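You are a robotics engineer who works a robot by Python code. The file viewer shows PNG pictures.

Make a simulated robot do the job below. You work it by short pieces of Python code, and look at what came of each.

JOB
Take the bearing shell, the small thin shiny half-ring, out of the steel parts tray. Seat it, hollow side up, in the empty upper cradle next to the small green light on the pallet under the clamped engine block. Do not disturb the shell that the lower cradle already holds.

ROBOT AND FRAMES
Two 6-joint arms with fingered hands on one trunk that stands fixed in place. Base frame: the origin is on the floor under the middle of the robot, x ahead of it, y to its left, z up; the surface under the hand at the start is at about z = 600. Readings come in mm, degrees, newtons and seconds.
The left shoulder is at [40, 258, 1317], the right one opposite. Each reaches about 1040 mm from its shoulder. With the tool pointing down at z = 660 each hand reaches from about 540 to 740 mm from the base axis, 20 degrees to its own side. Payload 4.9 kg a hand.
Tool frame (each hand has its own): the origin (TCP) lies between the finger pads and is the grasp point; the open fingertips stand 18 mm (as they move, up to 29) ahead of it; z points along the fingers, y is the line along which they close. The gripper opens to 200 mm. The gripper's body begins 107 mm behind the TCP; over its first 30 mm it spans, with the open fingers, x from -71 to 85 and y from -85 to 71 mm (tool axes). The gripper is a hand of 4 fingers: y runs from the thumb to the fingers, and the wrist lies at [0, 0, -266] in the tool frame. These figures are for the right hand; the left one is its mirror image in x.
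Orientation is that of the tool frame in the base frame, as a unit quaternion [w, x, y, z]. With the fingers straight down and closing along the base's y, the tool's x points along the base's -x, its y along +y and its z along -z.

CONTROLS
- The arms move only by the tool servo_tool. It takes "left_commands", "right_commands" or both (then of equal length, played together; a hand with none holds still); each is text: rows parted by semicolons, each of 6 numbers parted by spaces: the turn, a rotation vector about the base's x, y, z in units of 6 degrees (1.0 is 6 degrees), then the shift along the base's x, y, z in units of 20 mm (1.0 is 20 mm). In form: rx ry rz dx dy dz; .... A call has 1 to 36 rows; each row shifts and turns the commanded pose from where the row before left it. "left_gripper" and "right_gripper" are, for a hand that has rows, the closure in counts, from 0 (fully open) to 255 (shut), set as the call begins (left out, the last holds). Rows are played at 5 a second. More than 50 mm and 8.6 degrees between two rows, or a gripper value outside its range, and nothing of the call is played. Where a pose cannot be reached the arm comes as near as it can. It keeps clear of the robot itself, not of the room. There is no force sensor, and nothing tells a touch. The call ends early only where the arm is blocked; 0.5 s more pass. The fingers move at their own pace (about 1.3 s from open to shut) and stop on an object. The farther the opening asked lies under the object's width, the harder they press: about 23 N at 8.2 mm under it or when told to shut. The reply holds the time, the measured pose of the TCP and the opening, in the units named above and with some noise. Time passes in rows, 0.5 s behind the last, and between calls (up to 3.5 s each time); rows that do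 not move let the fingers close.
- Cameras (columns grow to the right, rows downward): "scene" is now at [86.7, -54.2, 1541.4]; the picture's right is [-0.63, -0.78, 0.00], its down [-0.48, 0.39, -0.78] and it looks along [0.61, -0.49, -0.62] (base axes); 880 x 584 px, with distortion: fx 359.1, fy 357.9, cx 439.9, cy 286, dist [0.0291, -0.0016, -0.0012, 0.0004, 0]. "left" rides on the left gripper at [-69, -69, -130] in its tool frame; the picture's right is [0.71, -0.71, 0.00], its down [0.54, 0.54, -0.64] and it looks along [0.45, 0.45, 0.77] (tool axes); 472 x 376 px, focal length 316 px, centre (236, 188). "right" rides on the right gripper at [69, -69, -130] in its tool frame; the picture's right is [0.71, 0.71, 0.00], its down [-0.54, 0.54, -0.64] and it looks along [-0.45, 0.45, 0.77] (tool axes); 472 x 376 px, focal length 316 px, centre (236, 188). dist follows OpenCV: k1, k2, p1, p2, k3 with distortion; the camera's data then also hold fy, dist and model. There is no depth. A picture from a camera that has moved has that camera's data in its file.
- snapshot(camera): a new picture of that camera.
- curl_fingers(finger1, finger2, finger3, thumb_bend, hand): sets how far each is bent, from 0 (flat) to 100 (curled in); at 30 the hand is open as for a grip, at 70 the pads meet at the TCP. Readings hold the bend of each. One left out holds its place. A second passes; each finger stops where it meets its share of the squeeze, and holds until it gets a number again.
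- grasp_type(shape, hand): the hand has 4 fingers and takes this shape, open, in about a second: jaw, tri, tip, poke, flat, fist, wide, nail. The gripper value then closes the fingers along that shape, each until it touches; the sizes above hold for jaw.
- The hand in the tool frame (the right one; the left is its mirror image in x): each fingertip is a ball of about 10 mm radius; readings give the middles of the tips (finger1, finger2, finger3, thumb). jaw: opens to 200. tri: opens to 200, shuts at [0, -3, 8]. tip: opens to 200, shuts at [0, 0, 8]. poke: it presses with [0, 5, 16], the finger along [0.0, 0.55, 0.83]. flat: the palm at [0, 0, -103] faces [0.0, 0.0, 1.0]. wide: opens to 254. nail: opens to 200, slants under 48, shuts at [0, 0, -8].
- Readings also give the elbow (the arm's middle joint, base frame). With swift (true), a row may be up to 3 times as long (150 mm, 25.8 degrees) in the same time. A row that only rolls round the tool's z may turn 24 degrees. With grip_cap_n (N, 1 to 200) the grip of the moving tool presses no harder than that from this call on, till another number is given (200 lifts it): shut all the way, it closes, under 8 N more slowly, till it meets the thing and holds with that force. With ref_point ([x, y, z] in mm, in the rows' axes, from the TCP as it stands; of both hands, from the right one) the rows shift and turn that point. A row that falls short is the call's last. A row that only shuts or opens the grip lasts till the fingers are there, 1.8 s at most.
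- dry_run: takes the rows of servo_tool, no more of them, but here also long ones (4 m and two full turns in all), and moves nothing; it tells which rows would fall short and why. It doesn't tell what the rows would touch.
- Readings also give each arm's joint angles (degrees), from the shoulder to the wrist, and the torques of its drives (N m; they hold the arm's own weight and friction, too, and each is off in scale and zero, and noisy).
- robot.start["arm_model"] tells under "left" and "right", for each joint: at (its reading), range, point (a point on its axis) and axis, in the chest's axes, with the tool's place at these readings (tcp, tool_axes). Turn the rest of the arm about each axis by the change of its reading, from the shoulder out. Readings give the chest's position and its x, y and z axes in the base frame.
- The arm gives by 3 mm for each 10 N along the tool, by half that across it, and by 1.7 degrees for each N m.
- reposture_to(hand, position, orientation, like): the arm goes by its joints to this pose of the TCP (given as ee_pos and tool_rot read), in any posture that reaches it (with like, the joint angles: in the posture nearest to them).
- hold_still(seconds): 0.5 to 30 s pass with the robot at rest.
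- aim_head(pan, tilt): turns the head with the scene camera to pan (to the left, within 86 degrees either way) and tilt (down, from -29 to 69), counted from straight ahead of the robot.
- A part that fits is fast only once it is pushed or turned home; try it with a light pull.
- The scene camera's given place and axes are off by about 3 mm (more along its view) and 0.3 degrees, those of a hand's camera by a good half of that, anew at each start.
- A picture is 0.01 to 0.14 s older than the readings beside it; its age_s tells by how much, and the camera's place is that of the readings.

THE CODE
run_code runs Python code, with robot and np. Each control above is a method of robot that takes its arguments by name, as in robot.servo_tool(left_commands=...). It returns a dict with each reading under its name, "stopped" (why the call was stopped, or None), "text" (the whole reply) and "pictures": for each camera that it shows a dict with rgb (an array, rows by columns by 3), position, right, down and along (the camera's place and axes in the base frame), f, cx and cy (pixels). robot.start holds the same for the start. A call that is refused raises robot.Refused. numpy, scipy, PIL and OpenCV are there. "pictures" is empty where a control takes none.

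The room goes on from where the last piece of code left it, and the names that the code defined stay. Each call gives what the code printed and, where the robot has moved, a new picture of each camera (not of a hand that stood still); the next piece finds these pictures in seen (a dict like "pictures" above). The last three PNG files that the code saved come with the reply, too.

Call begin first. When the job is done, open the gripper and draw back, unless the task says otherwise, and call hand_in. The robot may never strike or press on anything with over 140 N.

Request:
begin()

```text
The code runs in /workdir/runs/start0.
t: 0.0
left_ee_pos: [755.0, 5.2, 1167.0]
left_tool_rot: [0.0, 0.185, 0.983, 0.0]
left_finger_gap: 199.9
left_shape: jaw
left_bend: [30.0, 30.0, 30.0, 30.0]
left_fingertips: [[-109.8, 1.2, 9.3], [0.0, 111.0, 7.7], [109.8, -0.9, 7.7], [0.6, -110.1, 7.2]]
left_joint angles: [85.7, -19.7, 0.0, 24.7, 122.0, 143.4, -148.6]
left_joint torques: [30.22, -2.18, 3.33, 13.42, 0.03, -0.6, -0.42]
left_elbow: [394.5, 132.0, 1322.5]
right_ee_pos: [495.5, -561.9, 1185.7]
right_tool_rot: [0.001, 0.186, 0.983, 0.0]
right_finger_gap: 199.9
right_shape: jaw
right_bend: [30.0, 30.0, 30.0, 30.0]
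right_fingertips: [[108.3, 0.1, 7.9], [0.3, 109.6, 8.3], [-109.4, 0.1, 8.0], [0.1, -109.7, 8.1]]
right_joint angles: [-7.8, 122.7, 0.0, 96.4, -86.5, 94.2, 88.6]
right_joint torques: [18.3, 29.34, 1.55, -10.05, -0.04, 0.14, -0.07]
right_elbow: [101.2, -572.9, 1511.1]
chest position: [-1.1, -0.7, 1317.3]
chest axes: [[1.0, 0.0, 0.0], [0.0, 1.0, 0.0], [0.0, 0.0, 1.0]]
head pan, tilt: [-39.1, 38.6]
at 0 s; pictures: scene, right, left
```

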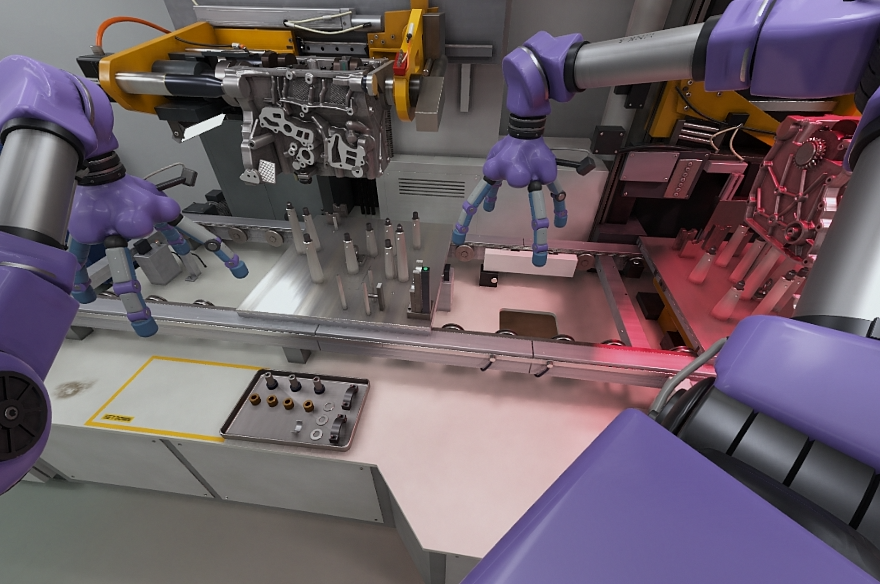

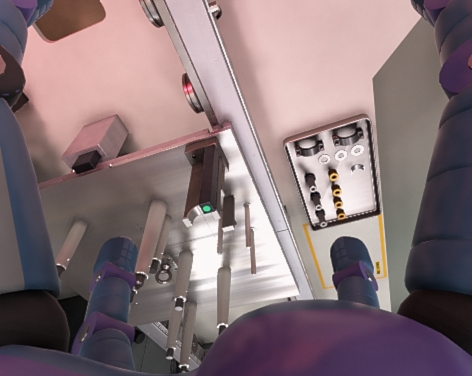

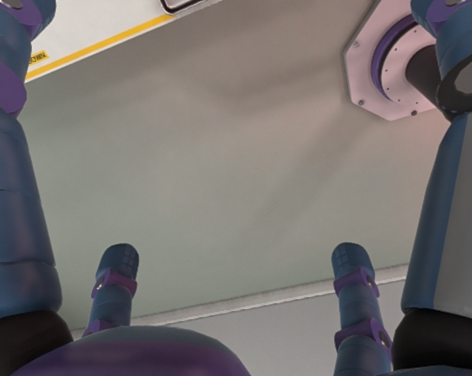

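```python
import numpy as np, cv2, json
from PIL import Image
s=robot.start
print(s.keys())
for k,v in s['pictures'].items():
    print(k,{a:b for a,b in v.items() if a!='rgb'})
print(s['arm_model'])
def crop(p,box,sc,name):
    im=Image.fromarray(p['rgb']).crop(box)
    im=im.resize((im.width*sc,im.height*sc),Image.BICUBIC); im.save(name)
P0=s['pictures']
crop(P0['scene'],(200,340,400,470),6,'a.png')
crop(P0['scene'],(330,200,490,350),6,'b.png')
crop(P0['right'],(150,100,400,260),5,'c.png')
```

```text
dict_keys(['stopped', 'text', 't', 'left_ee_pos', 'left_tool_rot', 'left_finger_gap', 'left_shape', 'left_bend', 'left_fingertips', 'left_joint angles', 'left_joint torques', 'left_elbow', 'right_ee_pos', 'right_tool_rot', 'right_finger_gap', 'right_shape', 'right_bend', 'right_fingertips', 'right_joint angles', 'right_joint torques', 'right_elbow', 'chest position', 'chest axes', 'head pan, tilt', 'pictures', 'arm_model'])
scene {'position': array([  86.7,  -54.2, 1541.4]), 'right': array([-0.6308, -0.776 ,  0.    ]), 'down': array([-0.4846,  0.3939, -0.7811]), 'along': array([ 0.6061, -0.4927, -0.6245]), 'f': 359.1, 'cx': 439.9, 'cy': 286.0, 'fy': 357.9, 'dist': array([ 0.0291, -0.0016, -0.0012,  0.0004,  0.    ]), 'model': 'radial', 'age_s': 0.08}
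right {'position': array([ 404.5, -600.3, 1315.4]), 'right': array([-4.012e-01,  9.160e-01,  5.000e-04]), 'down': array([0.702 , 0.3072, 0.6425]), 'along': array([ 0.5884,  0.2581, -0.7663]), 'f': 315.6, 'cx': 236.0, 'cy': 188.0, 'age_s': 0.09}
left {'position': array([ 795.1,  -84.6, 1299.3]), 'right': array([-9.156e-01, -4.021e-01, -9.000e-04]), 'down': array([-0.309 ,  0.7021,  0.6416]), 'along': array([-0.2573,  0.5877, -0.767 ]), 'f': 315.6, 'cx': 236.0, 'cy': 188.0, 'age_s': 0.1}
{'left': {'at': [85.73, -19.74, 0.0, 24.7, 122.02, 143.38, -148.63], 'range': [[-66.0, 170.0], [-23.0, 147.0], [0.0, 0.0], [2.0, 144.0], [-164.0, 164.0], [-164.0, 164.0], [-172.0, 172.0]], 'point': [[40.0, 181.6, 0.0], [40.0, 258.1, 0.0], [145.1, 220.3, -7.8], [392.7, 132.1, 6.5], [515.9, 88.4, 20.8], [755.0, 5.4, 116.3], [755.1, 5.3, 61.3]], 'axis': [[0.0, -1.0, 0.0], [0.0744, 0.0, 0.9972], [0.0, 0.0, 0.0], [-0.3367, -0.9413, 0.0251], [-0.8839, 0.3068, -0.353], [-0.5258, 0.6892, 0.4986], [-0.001, 0.0016, 1.0]], 'slides': [False, False, False, False, False, False, False], 'tcp': [755.3, 5.0, -149.4], 'tool_axes': [[-0.9318, 0.363, -0.0015], [0.363, 0.9318, -0.0011], [0.001, -0.0016, -1.0]]}, 'right': {'at': [-7.83, 122.66, 0.0, 96.41, -86.54, 94.22, 88.56], 'range': [[-66.0, 170.0], [-23.0, 147.0], [0.0, 0.0], [2.0, 144.0], [-164.0, 164.0], [-164.0, 164.0], [-172.0, 172.0]], 'point': [[40.0, -181.7, 0.0], [40.0, -258.1, 0.0], [48.2, -352.4, 59.8], [99.9, -572.3, 195.0], [230.2, -587.7, 187.1], [494.3, -562.3, 134.3], [494.3, -562.3, 79.3]], 'axis': [[0.0, -1.0, 0.0], [-0.9907, 0.0, 0.1363], [0.0, 0.0, 0.0], [0.1148, 0.5396, 0.834], [0.9763, 0.094, -0.1952], [0.3355, 0.7983, -0.5001], [-0.0002, 0.0001, -1.0]], 'slides': [False, False, False, False, False, False, False], 'tcp': [494.3, -562.2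, -131.4], 'tool_axes': [[-0.9313, 0.3642, 0.0002], [0.3642, 0.9313, 0.0], [-0.0002, 0.0001, -1.0]]}}
at 0 s; pictures: a.png, b.png, c.png
```

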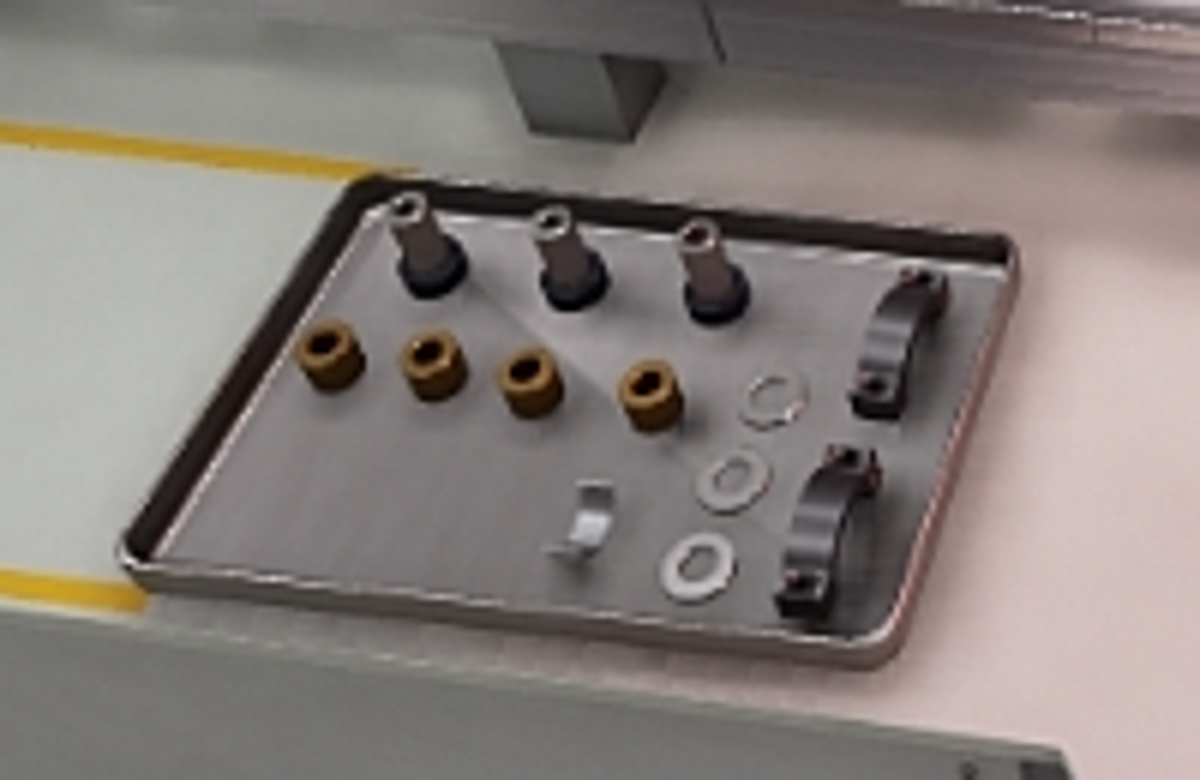

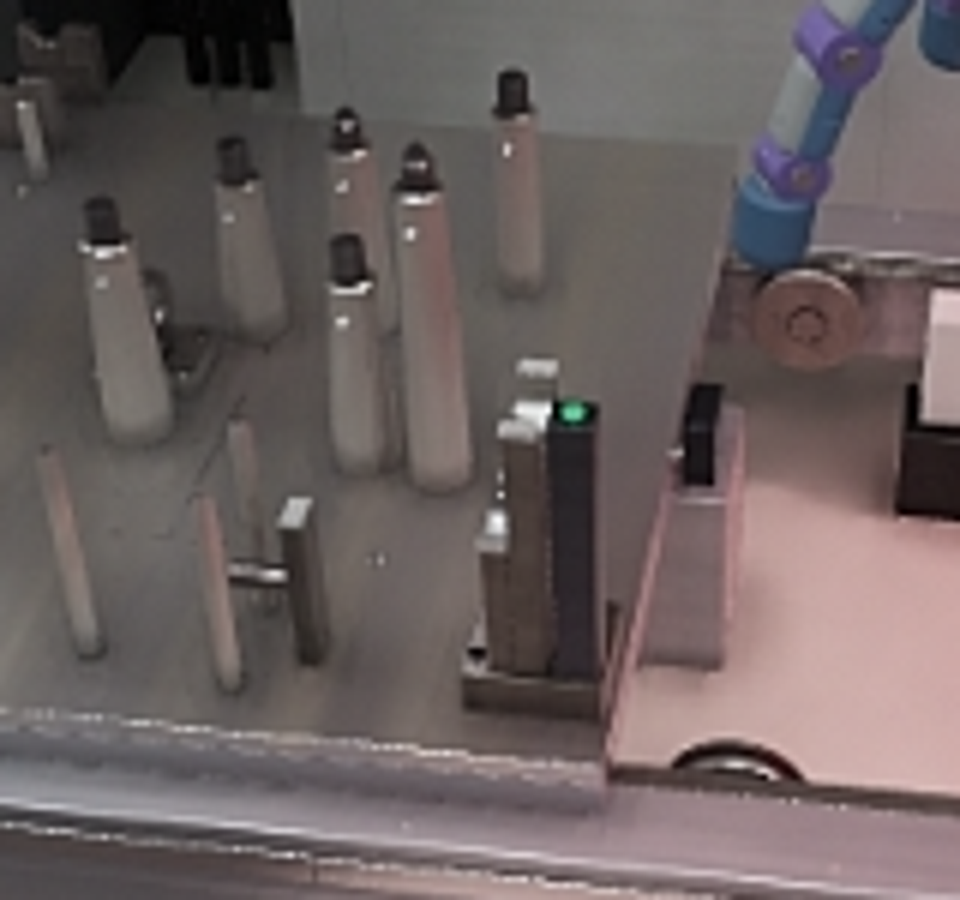

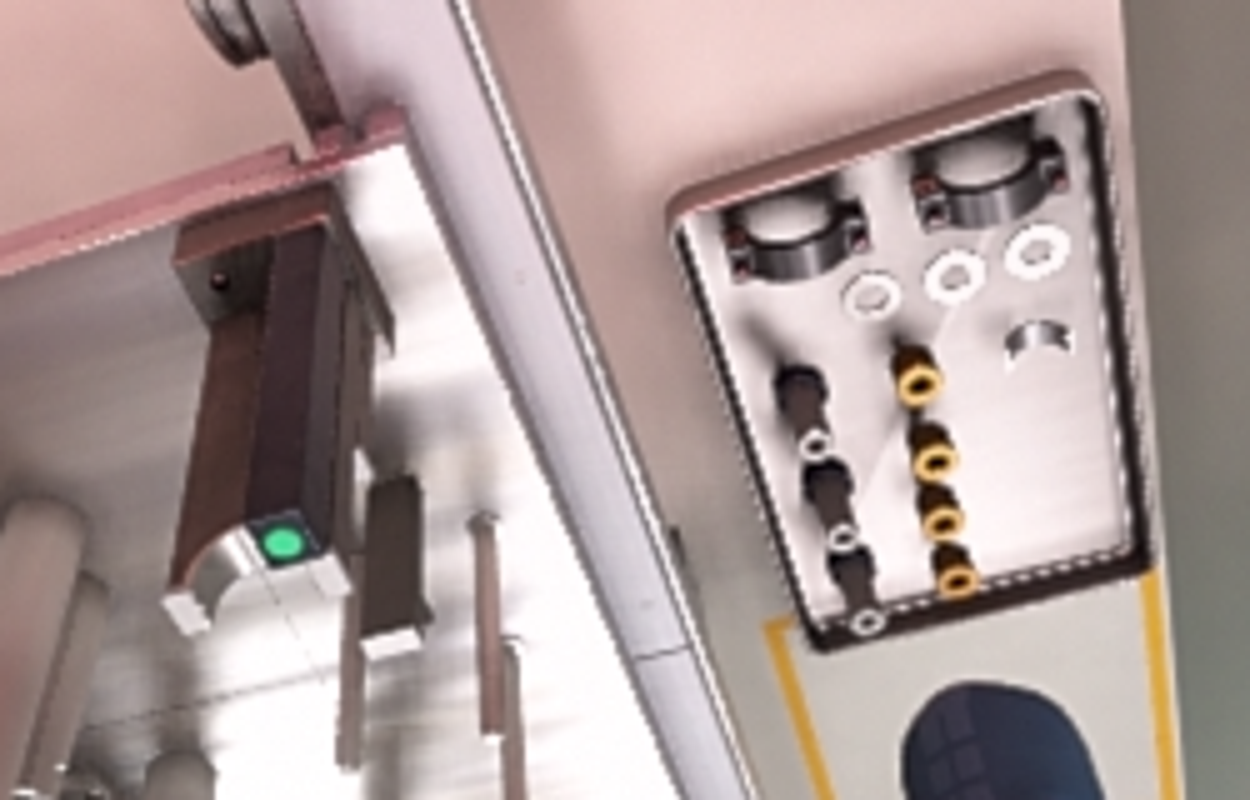

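```python
from scipy.spatial.transform import Rotation as Rot
def ray(p,u,v):
    fx=p['f']; fy=p.get('fy',fx)
    if 'dist' in p:
        K=np.array([[fx,0,p['cx']],[0,fy,p['cy']],[0,0,1]])
        x,y=cv2.undistortPoints(np.array([[[u,v]]],float),K,np.array(p['dist']))[0,0]
    else: x=(u-p['cx'])/fx; y=(v-p['cy'])/fy
    d=x*np.array(p['right'])+y*np.array(p['down'])+np.array(p['along'])
    return np.array(p['position'],float), d/np.linalg.norm(d)
def proj(p,X):
    X=np.atleast_2d(X).astype(float)-np.array(p['position'])
    c=np.stack([X@np.array(p['right']),X@np.array(p['down']),X@np.array(p['along'])],1)
    fx=p['f']; fy=p.get('fy',fx)
    if 'dist' in p:
        K=np.array([[fx,0,p['cx']],[0,fy,p['cy']],[0,0,1]])
        return cv2.projectPoints(c,np.zeros(3),np.zeros(3),K,np.array(p['dist']))[0][:,0]
    return np.stack([p['cx']+fx*c[:,0]/c[:,2],p['cy']+fy*c[:,1]/c[:,2]],1)
def tri(obs):
    A=np.zeros((3,3));b=np.zeros(3);rs=[]
    for p,u,v in obs:
        o,d=ray(p,u,v);M=np.eye(3)-np.outer(d,d);A+=M;b+=M@o;rs.append((o,d))
    X=np.linalg.solve(A,b)
    return X.round(1),[round(float(np.linalg.norm(np.cross(X-o,d))),1) for o,d in rs]
def onz(p,u,v,z):
    o,d=ray(p,u,v);return (o+d*(z-o[2])/d[2]).round(1)
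S,Rr=P0['scene'],P0['right']
def a(x,y):return (S,200+x/6,340+y/6)
def b(x,y):return (S,330+x/6,200+y/6)
def c(x,y):return (Rr,150+x/5,100+y/5)
print('shell',tri([a(588,535),c(1040,335)]))
print('green',tri([b(573,412),c(283,541)]))
print('washer1',tri([a(698,567),c(1037,252)]))
print('washer2',tri([a(733,481),c(955,276)]))
print('washer3',tri([a(773,399),c(872,295)]))
print('bush',tri([a(648,383),c(919,383)]))
print('bush',tri([a(326,345),c(957,580)]))
print('bolt',tri([a(697,236),c(815,444)]))
print('cradle far horn',tri([b(537,367),c(187,612)]))
print('cradle near horn',tri([b(518,429),c(330,577)]))
print('tray corner',tri([a(1012,240),c(680,205)]),tri([a(880,645),c(1090,85)]),tri([a(125,555),c(1150,570)]))
```

```text
shell (array([741.3, -86. , 613.5]), [1.2, 1.2])
green (array([ 711.3, -512.2,  982.7]), [0.7, 0.7])
washer1 (array([ 699.1, -118.4,  608.2]), [0.5, 0.5])
washer2 (array([ 729.5, -148.9,  607.7]), [0.5, 0.5])
washer3 (array([ 758.2, -182.6,  607.3]), [0.5, 0.5])
bush (array([ 787.7, -137.6,  628.6]), [1.4, 1.4])
bush (array([906.8, -26.4, 628.2]), [1.3, 1.3])
bolt (array([ 827.4, -186.4,  660.2]), [0.9, 0.9])
cradle far horn (array([ 758.3, -527. ,  975.3]), [0.7, 0.7])
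cradle near horn (array([ 726. , -492.1,  974.9]), [1.3, 1.3])
tray corner (array([ 743.8, -313.8,  630.8]), [5.1, 5.1]) (array([ 605.8, -163.7,  621.5]), [1.2, 1.2]) (array([851.4,  75.4, 629.2]), [1.1, 1.1])
at 0 s; pictures: none, as the robot has not moved
```

```python
def q2R(q): return Rot.from_quat([q[1],q[2],q[3],q[0]])
def R2q(R):
    x,y,z,w=R.as_quat(); return [w,x,y,z]
last=dict(s)
def upd(r):
    global last
    last={**last,**r}; return r
def pose(h='right'): return np.array(last[h+'_ee_pos'],float), q2R(last[h+'_tool_rot'])
def show(r,h='right'):
    print('t',r['t'],'stopped',r['stopped'],'pos',r[h+'_ee_pos'],'rot',r[h+'_tool_rot'],'gap',r[h+'_finger_gap'],'bend',r[h+'_bend'])
    print('  tips',r[h+'_fingertips']); print('  q',r[h+'_joint angles'],'elbow',r[h+'_elbow'],'tau',r[h+'_joint torques'])
for sh in ['tip','nail']:
    r=upd(robot.grasp_type(shape=sh,hand='right')); show(r)
for g in [150,190,210,230]:
    r=upd(robot.servo_tool(right_commands='0 0 0 0 0 0',right_gripper=g)); show(r)
    Image.fromarray(r['pictures']['right']['rgb']).resize((944,752),Image.BICUBIC).save(f'g{g}.png')
print(r['text'])
```

```text
t 0.9 stopped None pos [495.5, -561.9, 1185.7] rot [0.001, 0.186, 0.983, 0.0] gap 199.9 bend [0.0, 30.0, 0.0, 30.0]
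  tips [[143.2, 0.4, -11.1], [0.3, 109.6, 8.3], [-143.1, -0.2, -11.0], [0.1, -109.7, 8.1]]
  q [-7.8, 122.7, 0.0, 96.4, -86.5, 94.2, 88.6] elbow [101.2, -572.9, 1511.1] tau [18.55, 29.46, 1.59, -10.07, -0.01, 0.13, -0.07]
t 1.8 stopped None pos [495.5, -561.9, 1185.7] rot [0.001, 0.186, 0.983, 0.0] gap 199.6 bend [0.0, 30.0, 0.0, 30.0]
  tips [[145.1, 0.0, -13.2], [0.3, 109.6, 8.3], [-144.8, -0.1, -13.0], [0.1, -109.7, 8.1]]
  q [-7.8, 122.7, 0.0, 96.4, -86.5, 94.2, 88.6] elbow [101.2, -572.9, 1511.1] tau [18.25, 29.27, 1.59, -9.93, -0.01, 0.14, -0.08]
t 4.5 stopped None pos [495.5, -561.9, 1185.7] rot [0.001, 0.186, 0.983, 0.0] gap 81.4 bend [0.0, 54.0, 0.0, 54.0]
  tips [[146.3, 0.4, -13.3], [0.4, 50.0, 8.2], [-145.4, -0.1, -13.5], [0.3, -51.1, 7.7]]
  q [-7.8, 122.7, 0.0, 96.4, -86.5, 94.2, 88.6] elbow [101.2, -572.9, 1511.1] tau [18.44, 29.43, 1.77, -9.91, 0.0, 0.14, -0.08]
Traceback (most recent call last):
  File "code3", line 17, in <module>
    Image.fromarray(r['pictures']['right']['rgb']).resize((944,752),Image.BICUBIC).save(f'g{g}.png')
                    ~~~~~~~~~~~~~^^^^^^^^^
KeyError: 'right'
at 5 s; pictures: scene, right
```

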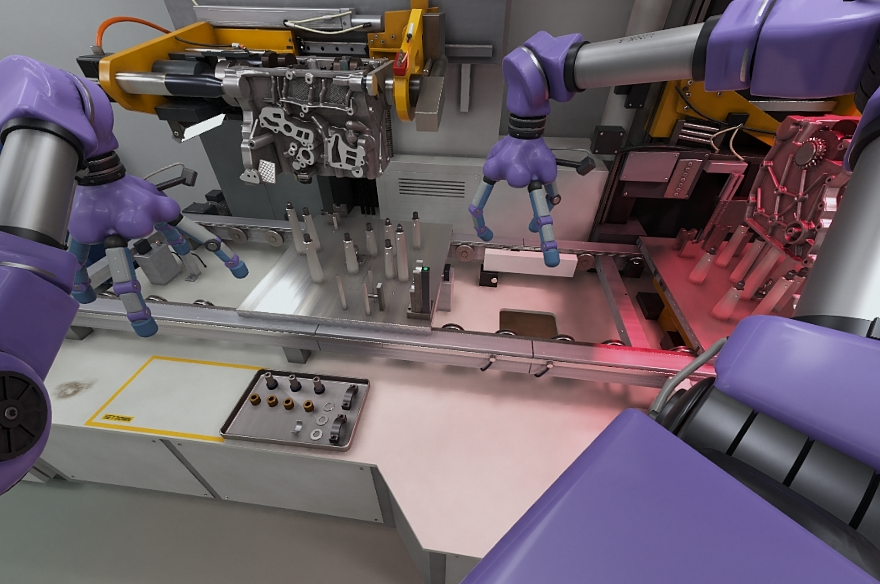

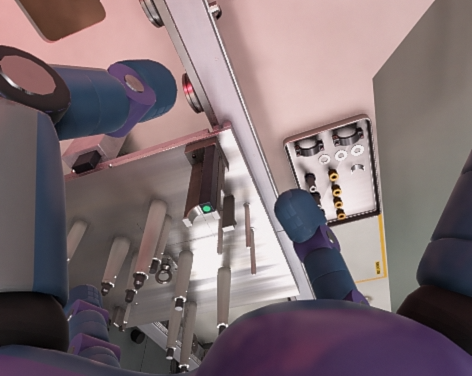

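```python
def snap(c='right'):
    r=robot.snapshot(camera=c); 
    p=r['pictures'][c]; upd(r); p['tcp']=pose(); p['tips']=last['right_fingertips']; return p
ims=[]
for g in [195,215,235,255]:
    r=upd(robot.servo_tool(right_commands='0 0 0 0 0 0',right_gripper=g)); show(r)
    ims.append(snap()['rgb'])
Image.fromarray(np.vstack([np.hstack(ims[:2]),np.hstack(ims[2:])])).resize((1416,1128),Image.BICUBIC).save('a.png')
r=upd(robot.grasp_type(shape='tip',hand='right')); show(r)
ims=[]
for g in [195,215,235,255]:
    r=upd(robot.servo_tool(right_commands='0 0 0 0 0 0',right_gripper=g)); show(r)
    ims.append(snap()['rgb'])
Image.fromarray(np.vstack([np.hstack(ims[:2]),np.hstack(ims[2:])])).resize((1416,1128),Image.BICUBIC).save('b.png')
print(r['text'])
```

```text
t 6.0 stopped None pos [495.5, -561.9, 1185.7] rot [0.001, 0.186, 0.983, 0.0] gap 47.9 bend [0.0, 66.0, 0.0, 55.0]
  tips [[145.3, 0.3, -12.1], [-0.5, 32.6, -7.8], [-146.2, 0.0, -12.4], [-0.3, -33.3, -7.9]]
  q [-7.8, 122.7, 0.0, 96.4, -86.5, 94.2, 88.6] elbow [101.2, -572.9, 1511.1] tau [18.1, 29.51, 1.7, -9.97, 0.02, 0.09, -0.06]
t 7.3 stopped None pos [495.5, -561.9, 1185.7] rot [0.001, 0.186, 0.983, 0.0] gap 29.9 bend [0.0, 72.0, 0.0, 59.0]
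  tips [[141.1, 1.1, -9.2], [0.6, 21.7, -9.7], [-141.1, -0.1, -8.7], [0.6, -23.2, -8.9]]
  q [-7.8, 122.7, 0.0, 96.4, -86.5, 94.2, 88.6] elbow [101.2, -572.9, 1511.1] tau [18.23, 29.44, 1.48, -9.95, -0.02, 0.13, -0.07]
t 8.7 stopped None pos [495.5, -561.9, 1185.7] rot [0.001, 0.186, 0.983, 0.0] gap 16.3 bend [0.0, 73.0, 0.0, 62.0]
  tips [[145.4, 0.3, -11.9], [0.1, 16.3, -10.6], [-145.0, 0.6, -12.1], [-0.7, -17.4, -9.1]]
  q [-7.8, 122.7, 0.0, 96.4, -86.5, 94.2, 88.6] elbow [101.2, -572.9, 1511.1] tau [18.25, 29.4, 1.67, -10.06, 0.0, 0.13, -0.08]
t 9.8 stopped None pos [495.5, -561.9, 1185.7] rot [0.001, 0.186, 0.983, 0.0] gap 0.1 bend [0.0, 76.0, 0.0, 88.0]
  tips [[141.9, 0.2, -9.9], [0.3, 7.0, -8.3], [-142.0, 0.6, -9.1], [0.0, -7.9, -8.5]]
  q [-7.8, 122.7, 0.0, 96.4, -86.5, 94.2, 88.6] elbow [101.2, -572.9, 1511.1] tau [18.34, 29.42, 1.54, -9.93, 0.02, 0.11, -0.06]
t 10.7 stopped None pos [495.4, -561.9, 1185.7] rot [0.001, 0.186, 0.983, 0.0] gap 188.0 bend [0.0, 33.0, 0.0, 33.0]
  tips [[146.6, 0.3, -13.7], [-0.6, 101.9, 11.8], [-145.9, 0.1, -13.9], [0.1, -106.2, 10.7]]
  q [-7.8, 122.7, 0.0, 96.4, -86.5, 94.2, 88.6] elbow [101.2, -572.9, 1511.1] tau [18.52, 30.16, 1.53, -10.0, -0.02, 0.12, -0.06]
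t 13.9 stopped None pos [495.5, -561.9, 1185.7] rot [0.001, 0.186, 0.983, 0.0] gap 46.5 bend [0.0, 61.0, 0.0, 60.0]
  tips [[145.8, -0.3, -13.4], [-0.6, 31.4, 8.1], [-145.4, 0.3, -13.4], [0.2, -32.4, 8.6]]
  q [-7.8, 122.7, 0.0, 96.4, -86.5, 94.2, 88.6] elbow [101.2, -572.9, 1511.1] tau [18.39, 29.55, 1.73, -10.04, 0.02, 0.15, -0.07]
t 15.2 stopped None pos [495.5, -561.9, 1185.7] rot [0.001, 0.186, 0.983, 0.0] gap 33.0 bend [0.0, 65.0, 0.0, 63.0]
  tips [[145.4, 0.4, -11.9], [0.1, 24.3, 7.1], [-145.2, 0.3, -12.3], [0.4, -25.9, 6.6]]
  q [-7.8, 122.7, 0.0, 96.4, -86.5, 94.2, 88.6] elbow [101.2, -572.9, 1511.1] tau [18.42, 29.4, 1.69, -9.86, 0.02, 0.14, -0.07]
t 16.2 stopped None pos [495.5, -561.9, 1185.7] rot [0.001, 0.186, 0.983, 0.0] gap 14.7 bend [0.0, 67.0, 0.0, 67.0]
  tips [[146.0, 1.0, -13.4], [-0.1, 17.6, 7.3], [-145.9, 0.2, -12.9], [-0.1, -17.8, 7.7]]
  q [-7.8, 122.7, 0.0, 96.4, -86.5, 94.2, 88.6] elbow [101.2, -572.9, 1511.1] tau [18.33, 29.19, 1.67, -9.91, 0.01, 0.16, -0.08]
t 17.3 stopped None pos [495.5, -561.9, 1185.7] rot [0.001, 0.186, 0.983, 0.0] gap 0.1 bend [0.0, 71.0, 0.0, 70.0]
  tips [[140.6, 0.3, -8.8], [-0.3, 7.0, 7.7], [-141.4, -0.9, -8.5], [0.6, -5.9, 8.2]]
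  q [-7.8, 122.7, 0.0, 96.4, -86.5, 94.2, 88.6] elbow [101.2, -572.9, 1511.1] tau [18.28, 29.47, 1.64, -9.87, 0.01, 0.14, -0.06]
t: 17.3
left_ee_pos: [755.0, 5.2, 1167.0]
left_tool_rot: [0.0, 0.185, 0.983, 0.0]
left_finger_gap: 199.9
left_shape: jaw
left_bend: [30.0, 30.0, 30.0, 30.0]
left_fingertips: [[-109.8, 1.2, 9.3], [0.0, 111.0, 7.7], [109.8, -0.9, 7.7], [0.6, -110.1, 7.2]]
left_joint angles: [85.7, -19.7, 0.0, 24.7, 122.0, 143.4, -148.6]
left_joint torques: [30.71, -1.89, 3.33, 13.11, 0.12, -0.55, -0.46]
left_elbow: [394.5, 132.0, 1322.5]
right_ee_pos: [495.5, -561.9, 1185.7]
right_tool_rot: [0.001, 0.186, 0.983, 0.0]
right_finger_gap: 0.1
right_shape: tip
right_bend: [0.0, 71.0, 0.0, 70.0]
right_fingertips: [[140.6, 0.3, -8.8], [-0.3, 7.0, 7.7], [-141.4, -0.9, -8.5], [0.6, -5.9, 8.2]]
right_joint angles: [-7.8, 122.7, 0.0, 96.4, -86.5, 94.2, 88.6]
right_joint torques: [18.28, 29.47, 1.64, -9.87, 0.01, 0.14, -0.06]
right_elbow: [101.2, -572.9, 1511.1]
right joints allow a turn about the tool's z of: [80.0, -260.0]
chest position: [-1.1, -0.7, 1317.3]
chest axes: [[1.0, 0.0, 0.0], [0.0, 1.0, 0.0], [0.0, 0.0, 1.0]]
head pan, tilt: [-39.1, 38.6]
at 17 s; pictures: scene, right, a.png, b.png
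```

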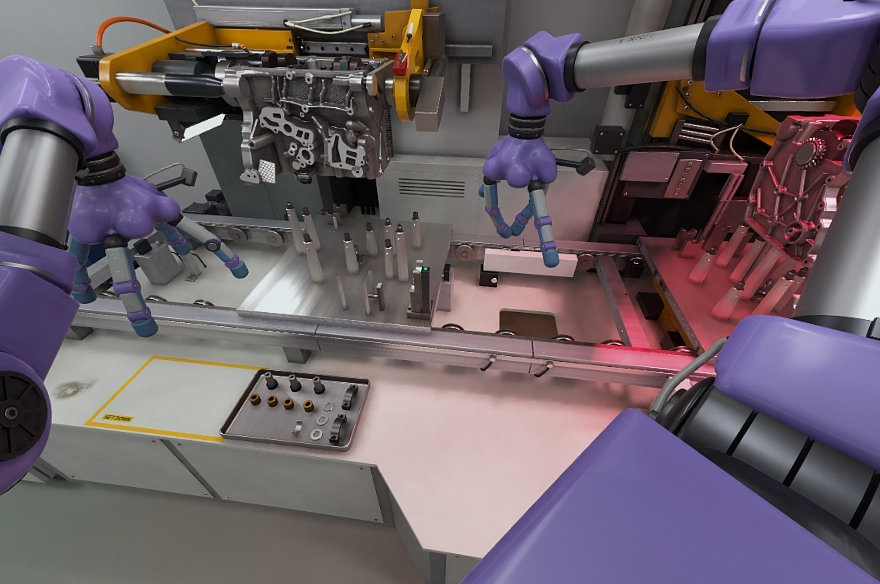

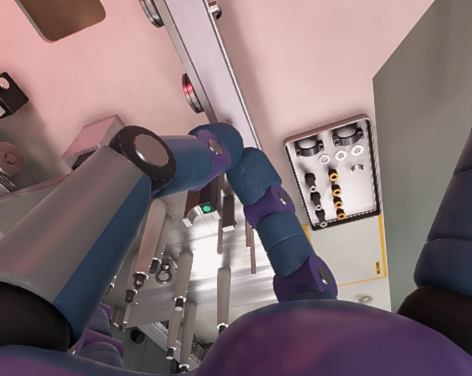

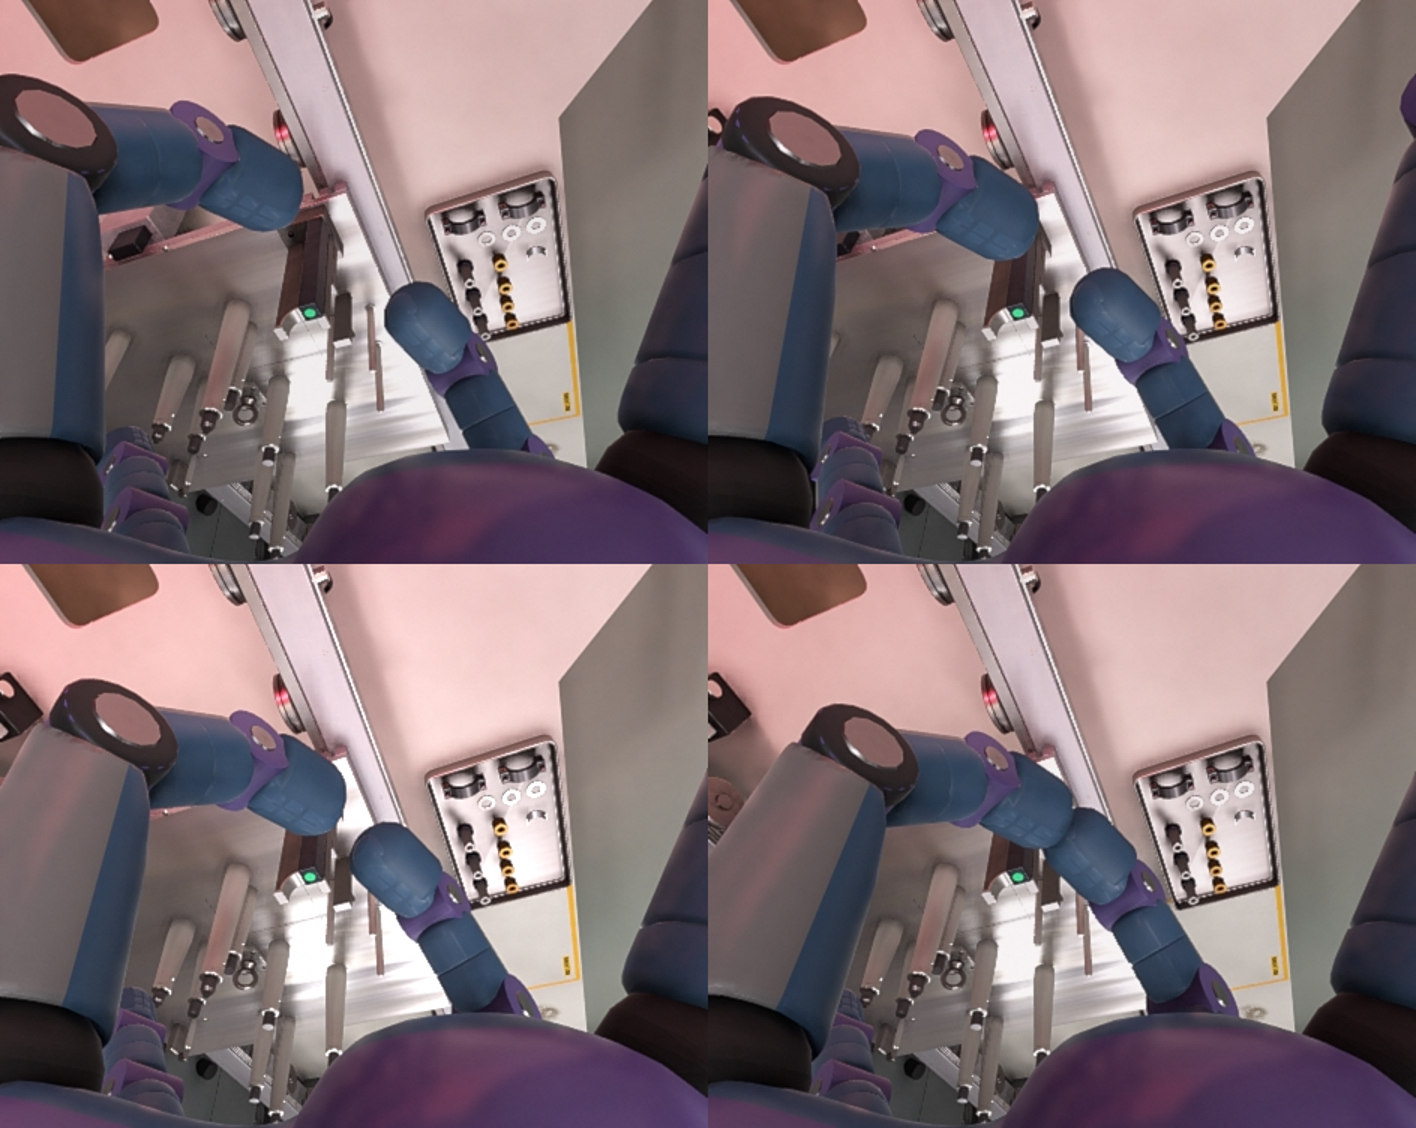

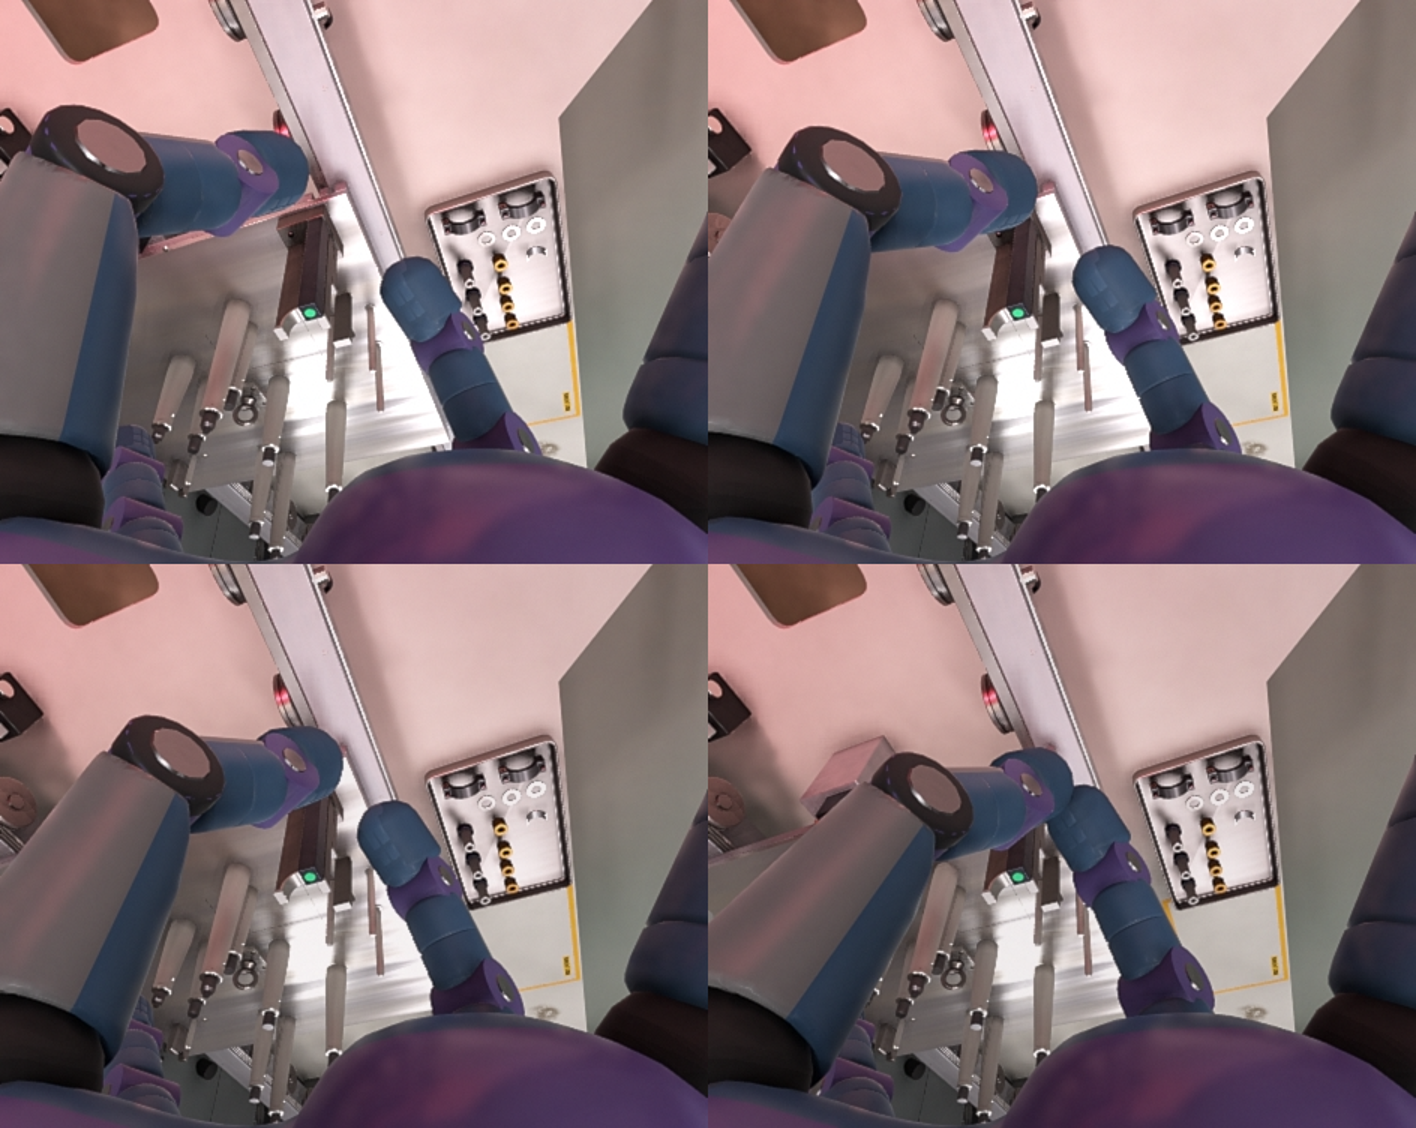

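```python
r=upd(robot.servo_tool(right_commands='0 0 0 0 0 0',right_gripper=0)); show(r)
print('pallet corner',tri([b(603,790),c(405,143)]))
print('base corner',tri([b(600,683),c(327,208)]), tri([b(463,675),c(393,340)]))
print('small post',tri([b(296,512),c(392,641)]))
crop(Rr,(40,130,300,376),4,'a.png')
crop(S,(200,0,480,340),4,'b.png')
```

```text
t 18.7 stopped None pos [495.5, -561.9, 1185.7] rot [0.001, 0.186, 0.983, 0.0] gap 199.4 bend [0.0, 30.0, 0.0, 30.0]
  tips [[145.9, 0.0, -13.0], [0.2, 110.3, 8.3], [-146.5, 0.1, -12.4], [0.1, -110.9, 7.6]]
  q [-7.8, 122.7, 0.0, 96.4, -86.5, 94.2, 88.6] elbow [101.2, -572.9, 1511.1] tau [18.21, 30.01, 1.61, -10.03, -0.01, 0.12, -0.07]
pallet corner (array([ 673.5, -492. ,  790.5]), [4.4, 4.4])
base corner (array([ 695.5, -513.1,  827.6]), [1.1, 1.1]) (array([ 744.2, -467.2,  823.6]), [2.1, 2.1])
small post (array([ 827.7, -430.9,  894.1]), [0.0, 0.0])
at 19 s; pictures: scene, right, a.png, b.png
```

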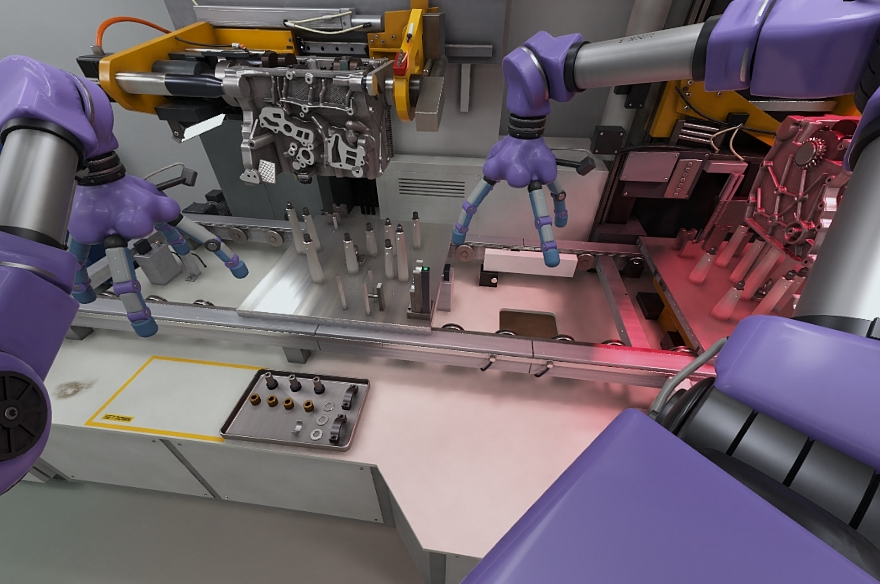

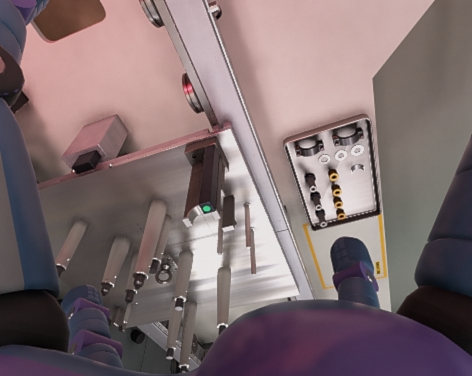

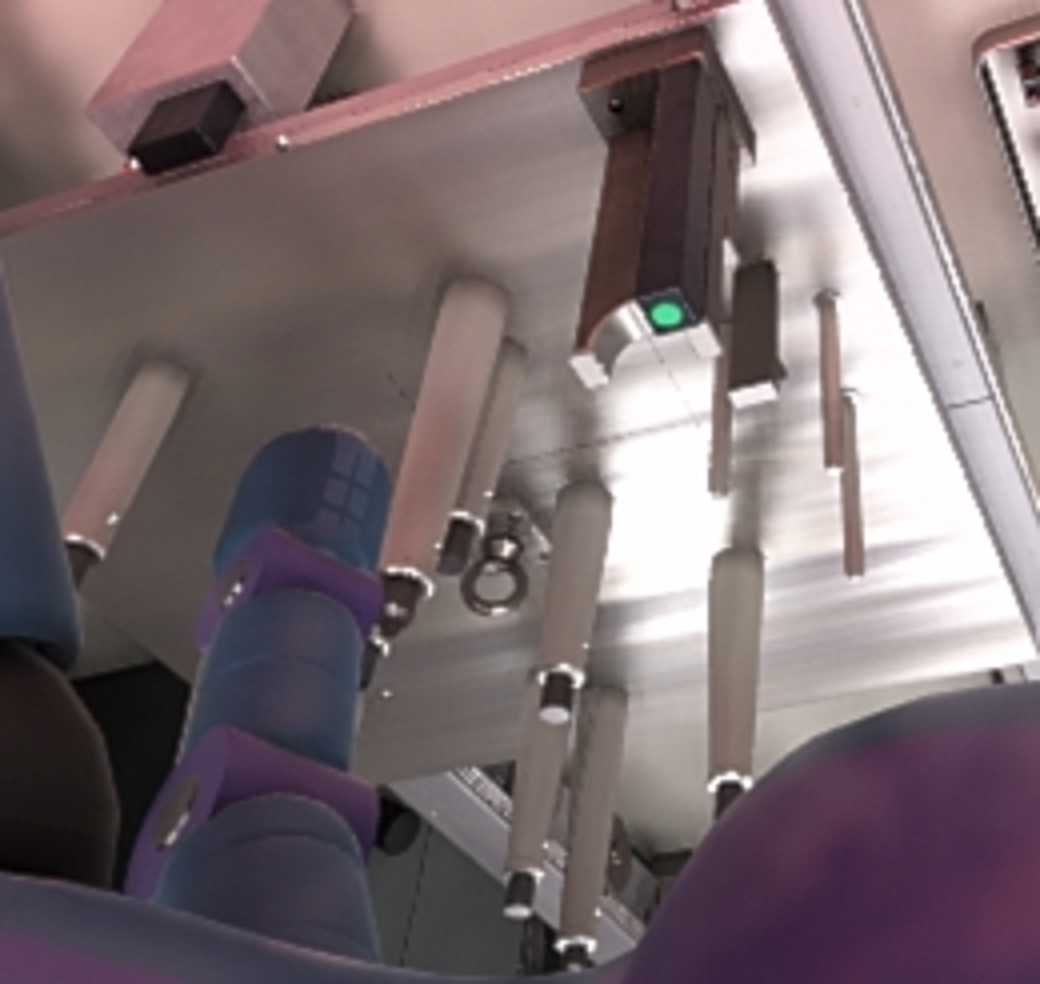

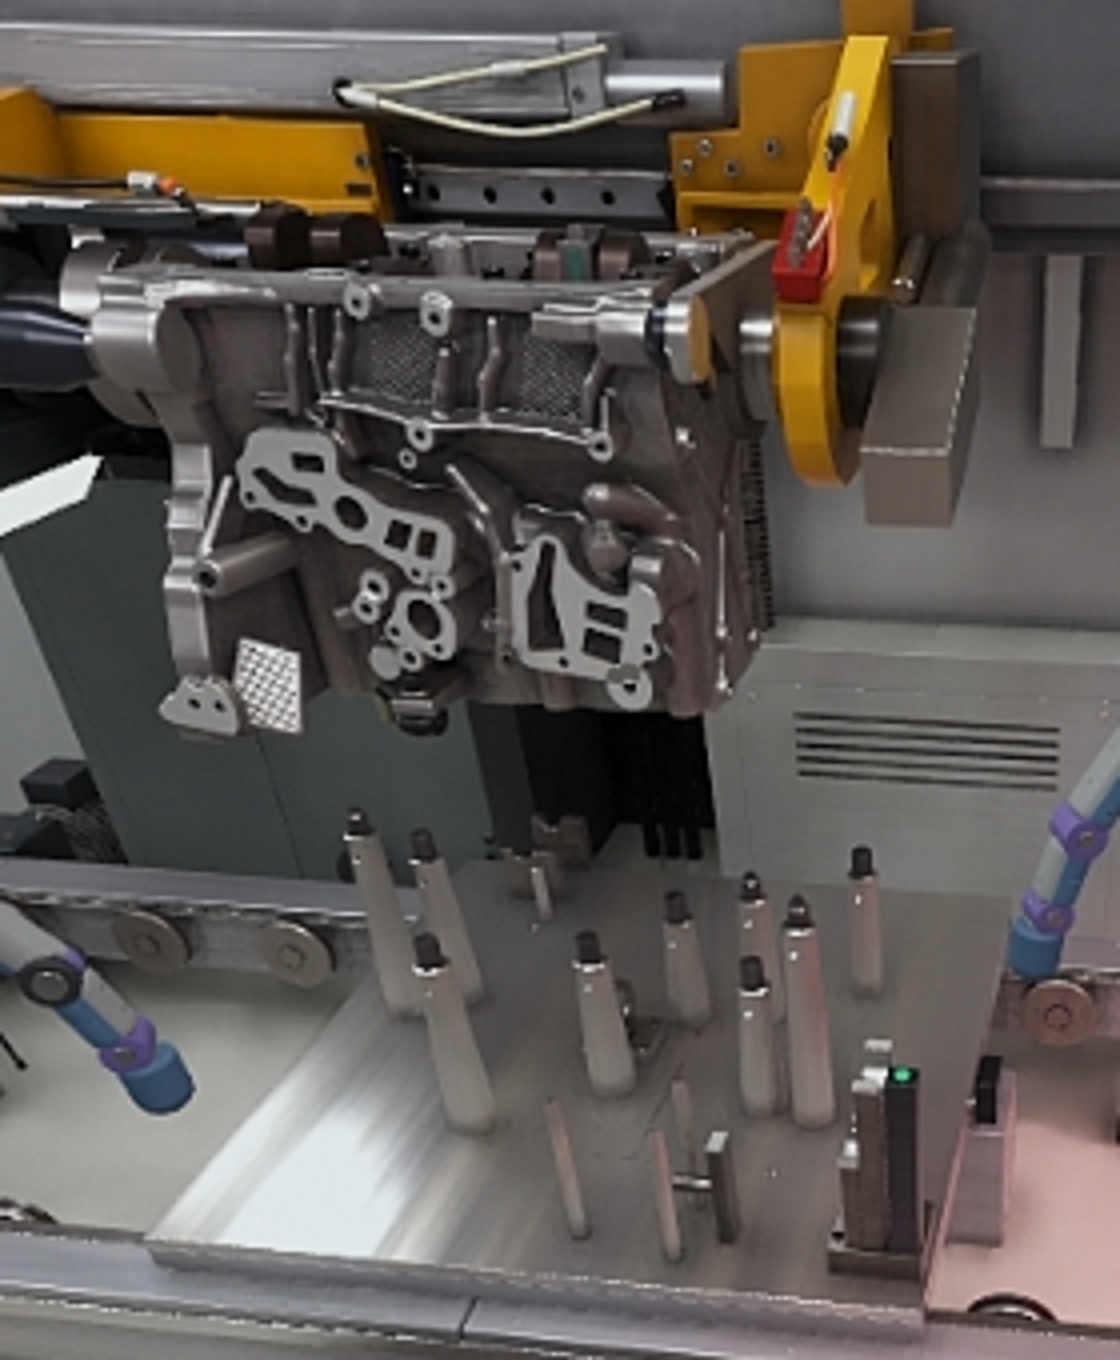

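```python
ANG=np.radians(43)
U=np.array([np.cos(ANG),np.sin(ANG),0]);V=np.array([np.sin(ANG),-np.cos(ANG),0]);Z=np.array([0,0,1.])
def uv(X): X=np.array(X,float); return np.array([X@U,X@V,X[2]]).round(1)
def xy(u,v,z): return u*U+v*V+z*Z
def Rdown(az):
    a=np.radians(az); y=np.array([np.cos(a),np.sin(a),0]); z=np.array([0,0,-1.]); x=np.cross(y,z)
    return Rot.from_matrix(np.stack([x,y,z],1))
cmd={h:pose(h) for h in ['left','right']}
def mkrows(p0,R0,p1,R1,step=25,astep=6,nmin=1):
    d=np.array(p1,float)-p0; rv=(R1*R0.inv()).as_rotvec(degrees=True)
    n=int(max(nmin,np.ceil(np.linalg.norm(d)/step),np.ceil(np.linalg.norm(rv)/astep)))
    return [np.r_[rv/n/6,d/n/20]]*n
def txt(rows): return '; '.join(' '.join('%.5f'%x for x in r) for r in rows)
def goto(p,R=None,h='right',step=25,astep=6,g=None,verbose=True,nmin=1,**kw):
    p0,R0=cmd[h]
    if R is None:R=R0
    rows=mkrows(p0,R0,p,R,step,astep,nmin)
    for i in range(0,len(rows),36):
        k={h+'_commands':txt(rows[i:i+36])}
        if g is not None:k[h+'_gripper']=g
        r=upd(robot.servo_tool(**k,**kw))
        if r['stopped']: break
    pm,Rm=pose(h)
    e=pm-np.array(p); ea=(Rm*R.inv()).as_rotvec(degrees=True)
    if r['stopped']: cmd[h]=(pm,Rm); print('STOPPED',r['stopped'])
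    else: cmd[h]=(np.array(p,float),R)
    if verbose: print(h,'t',r['t'],'at',pm,'uv',uv(pm),'err',e.round(1),ea.round(2),'gap',r[h+'_finger_gap'],'q',r[h+'_joint angles'])
    return r
def dry(p,R,h='right'):
    p0,R0=cmd[h]; rows=mkrows(p0,R0,p,R,50,8)
    if len(rows)>36: rows=mkrows(p0,R0,p,R,100,16)
    r=robot.dry_run(**{h+'_commands':txt(rows)}); return r['text']
def azv(az): return np.array([np.cos(np.radians(az)),np.sin(np.radians(az)),0])
def tilt(R,az,deg): # fingers lean toward azimuth az
    ax=np.cross(-Z,azv(az)); return Rot.from_rotvec(ax*np.radians(deg))*R
print('tall pin',uv(tri([(S,399.3,226.3),(Rr,138.8,287.5)])[0]),'green',uv([711.3,-512.2,982.7]),'shell',uv([741.3,-86,613.5]))
R1=tilt(Rdown(25),-20,40)
print(dry([520,-540,1200],R1))
```

```text
tall pin [ 278.5 1026.9 1011. ] green [170.9 859.7 982.7] shell [483.5 568.5 613.5]
right hand would fall short: row 3, 4, 5, 6, 7, 8 (row 3: the arm can't take that pose from this posture; short by 2.0 mm and 3.0 degrees; no clear posture reaches the last pose from here; it does with the tool turned by [-4.0, 13.0, -7.0] degrees about the base axes)
right fingertips at the last pose, as now bent (base frame): [[472.0, -414.0, 1144.0], [606.0, -490.0, 1244.0], [551.0, -662.0, 1276.0], [441.0, -596.0, 1143.0]]
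at 19 s; pictures: scene
```

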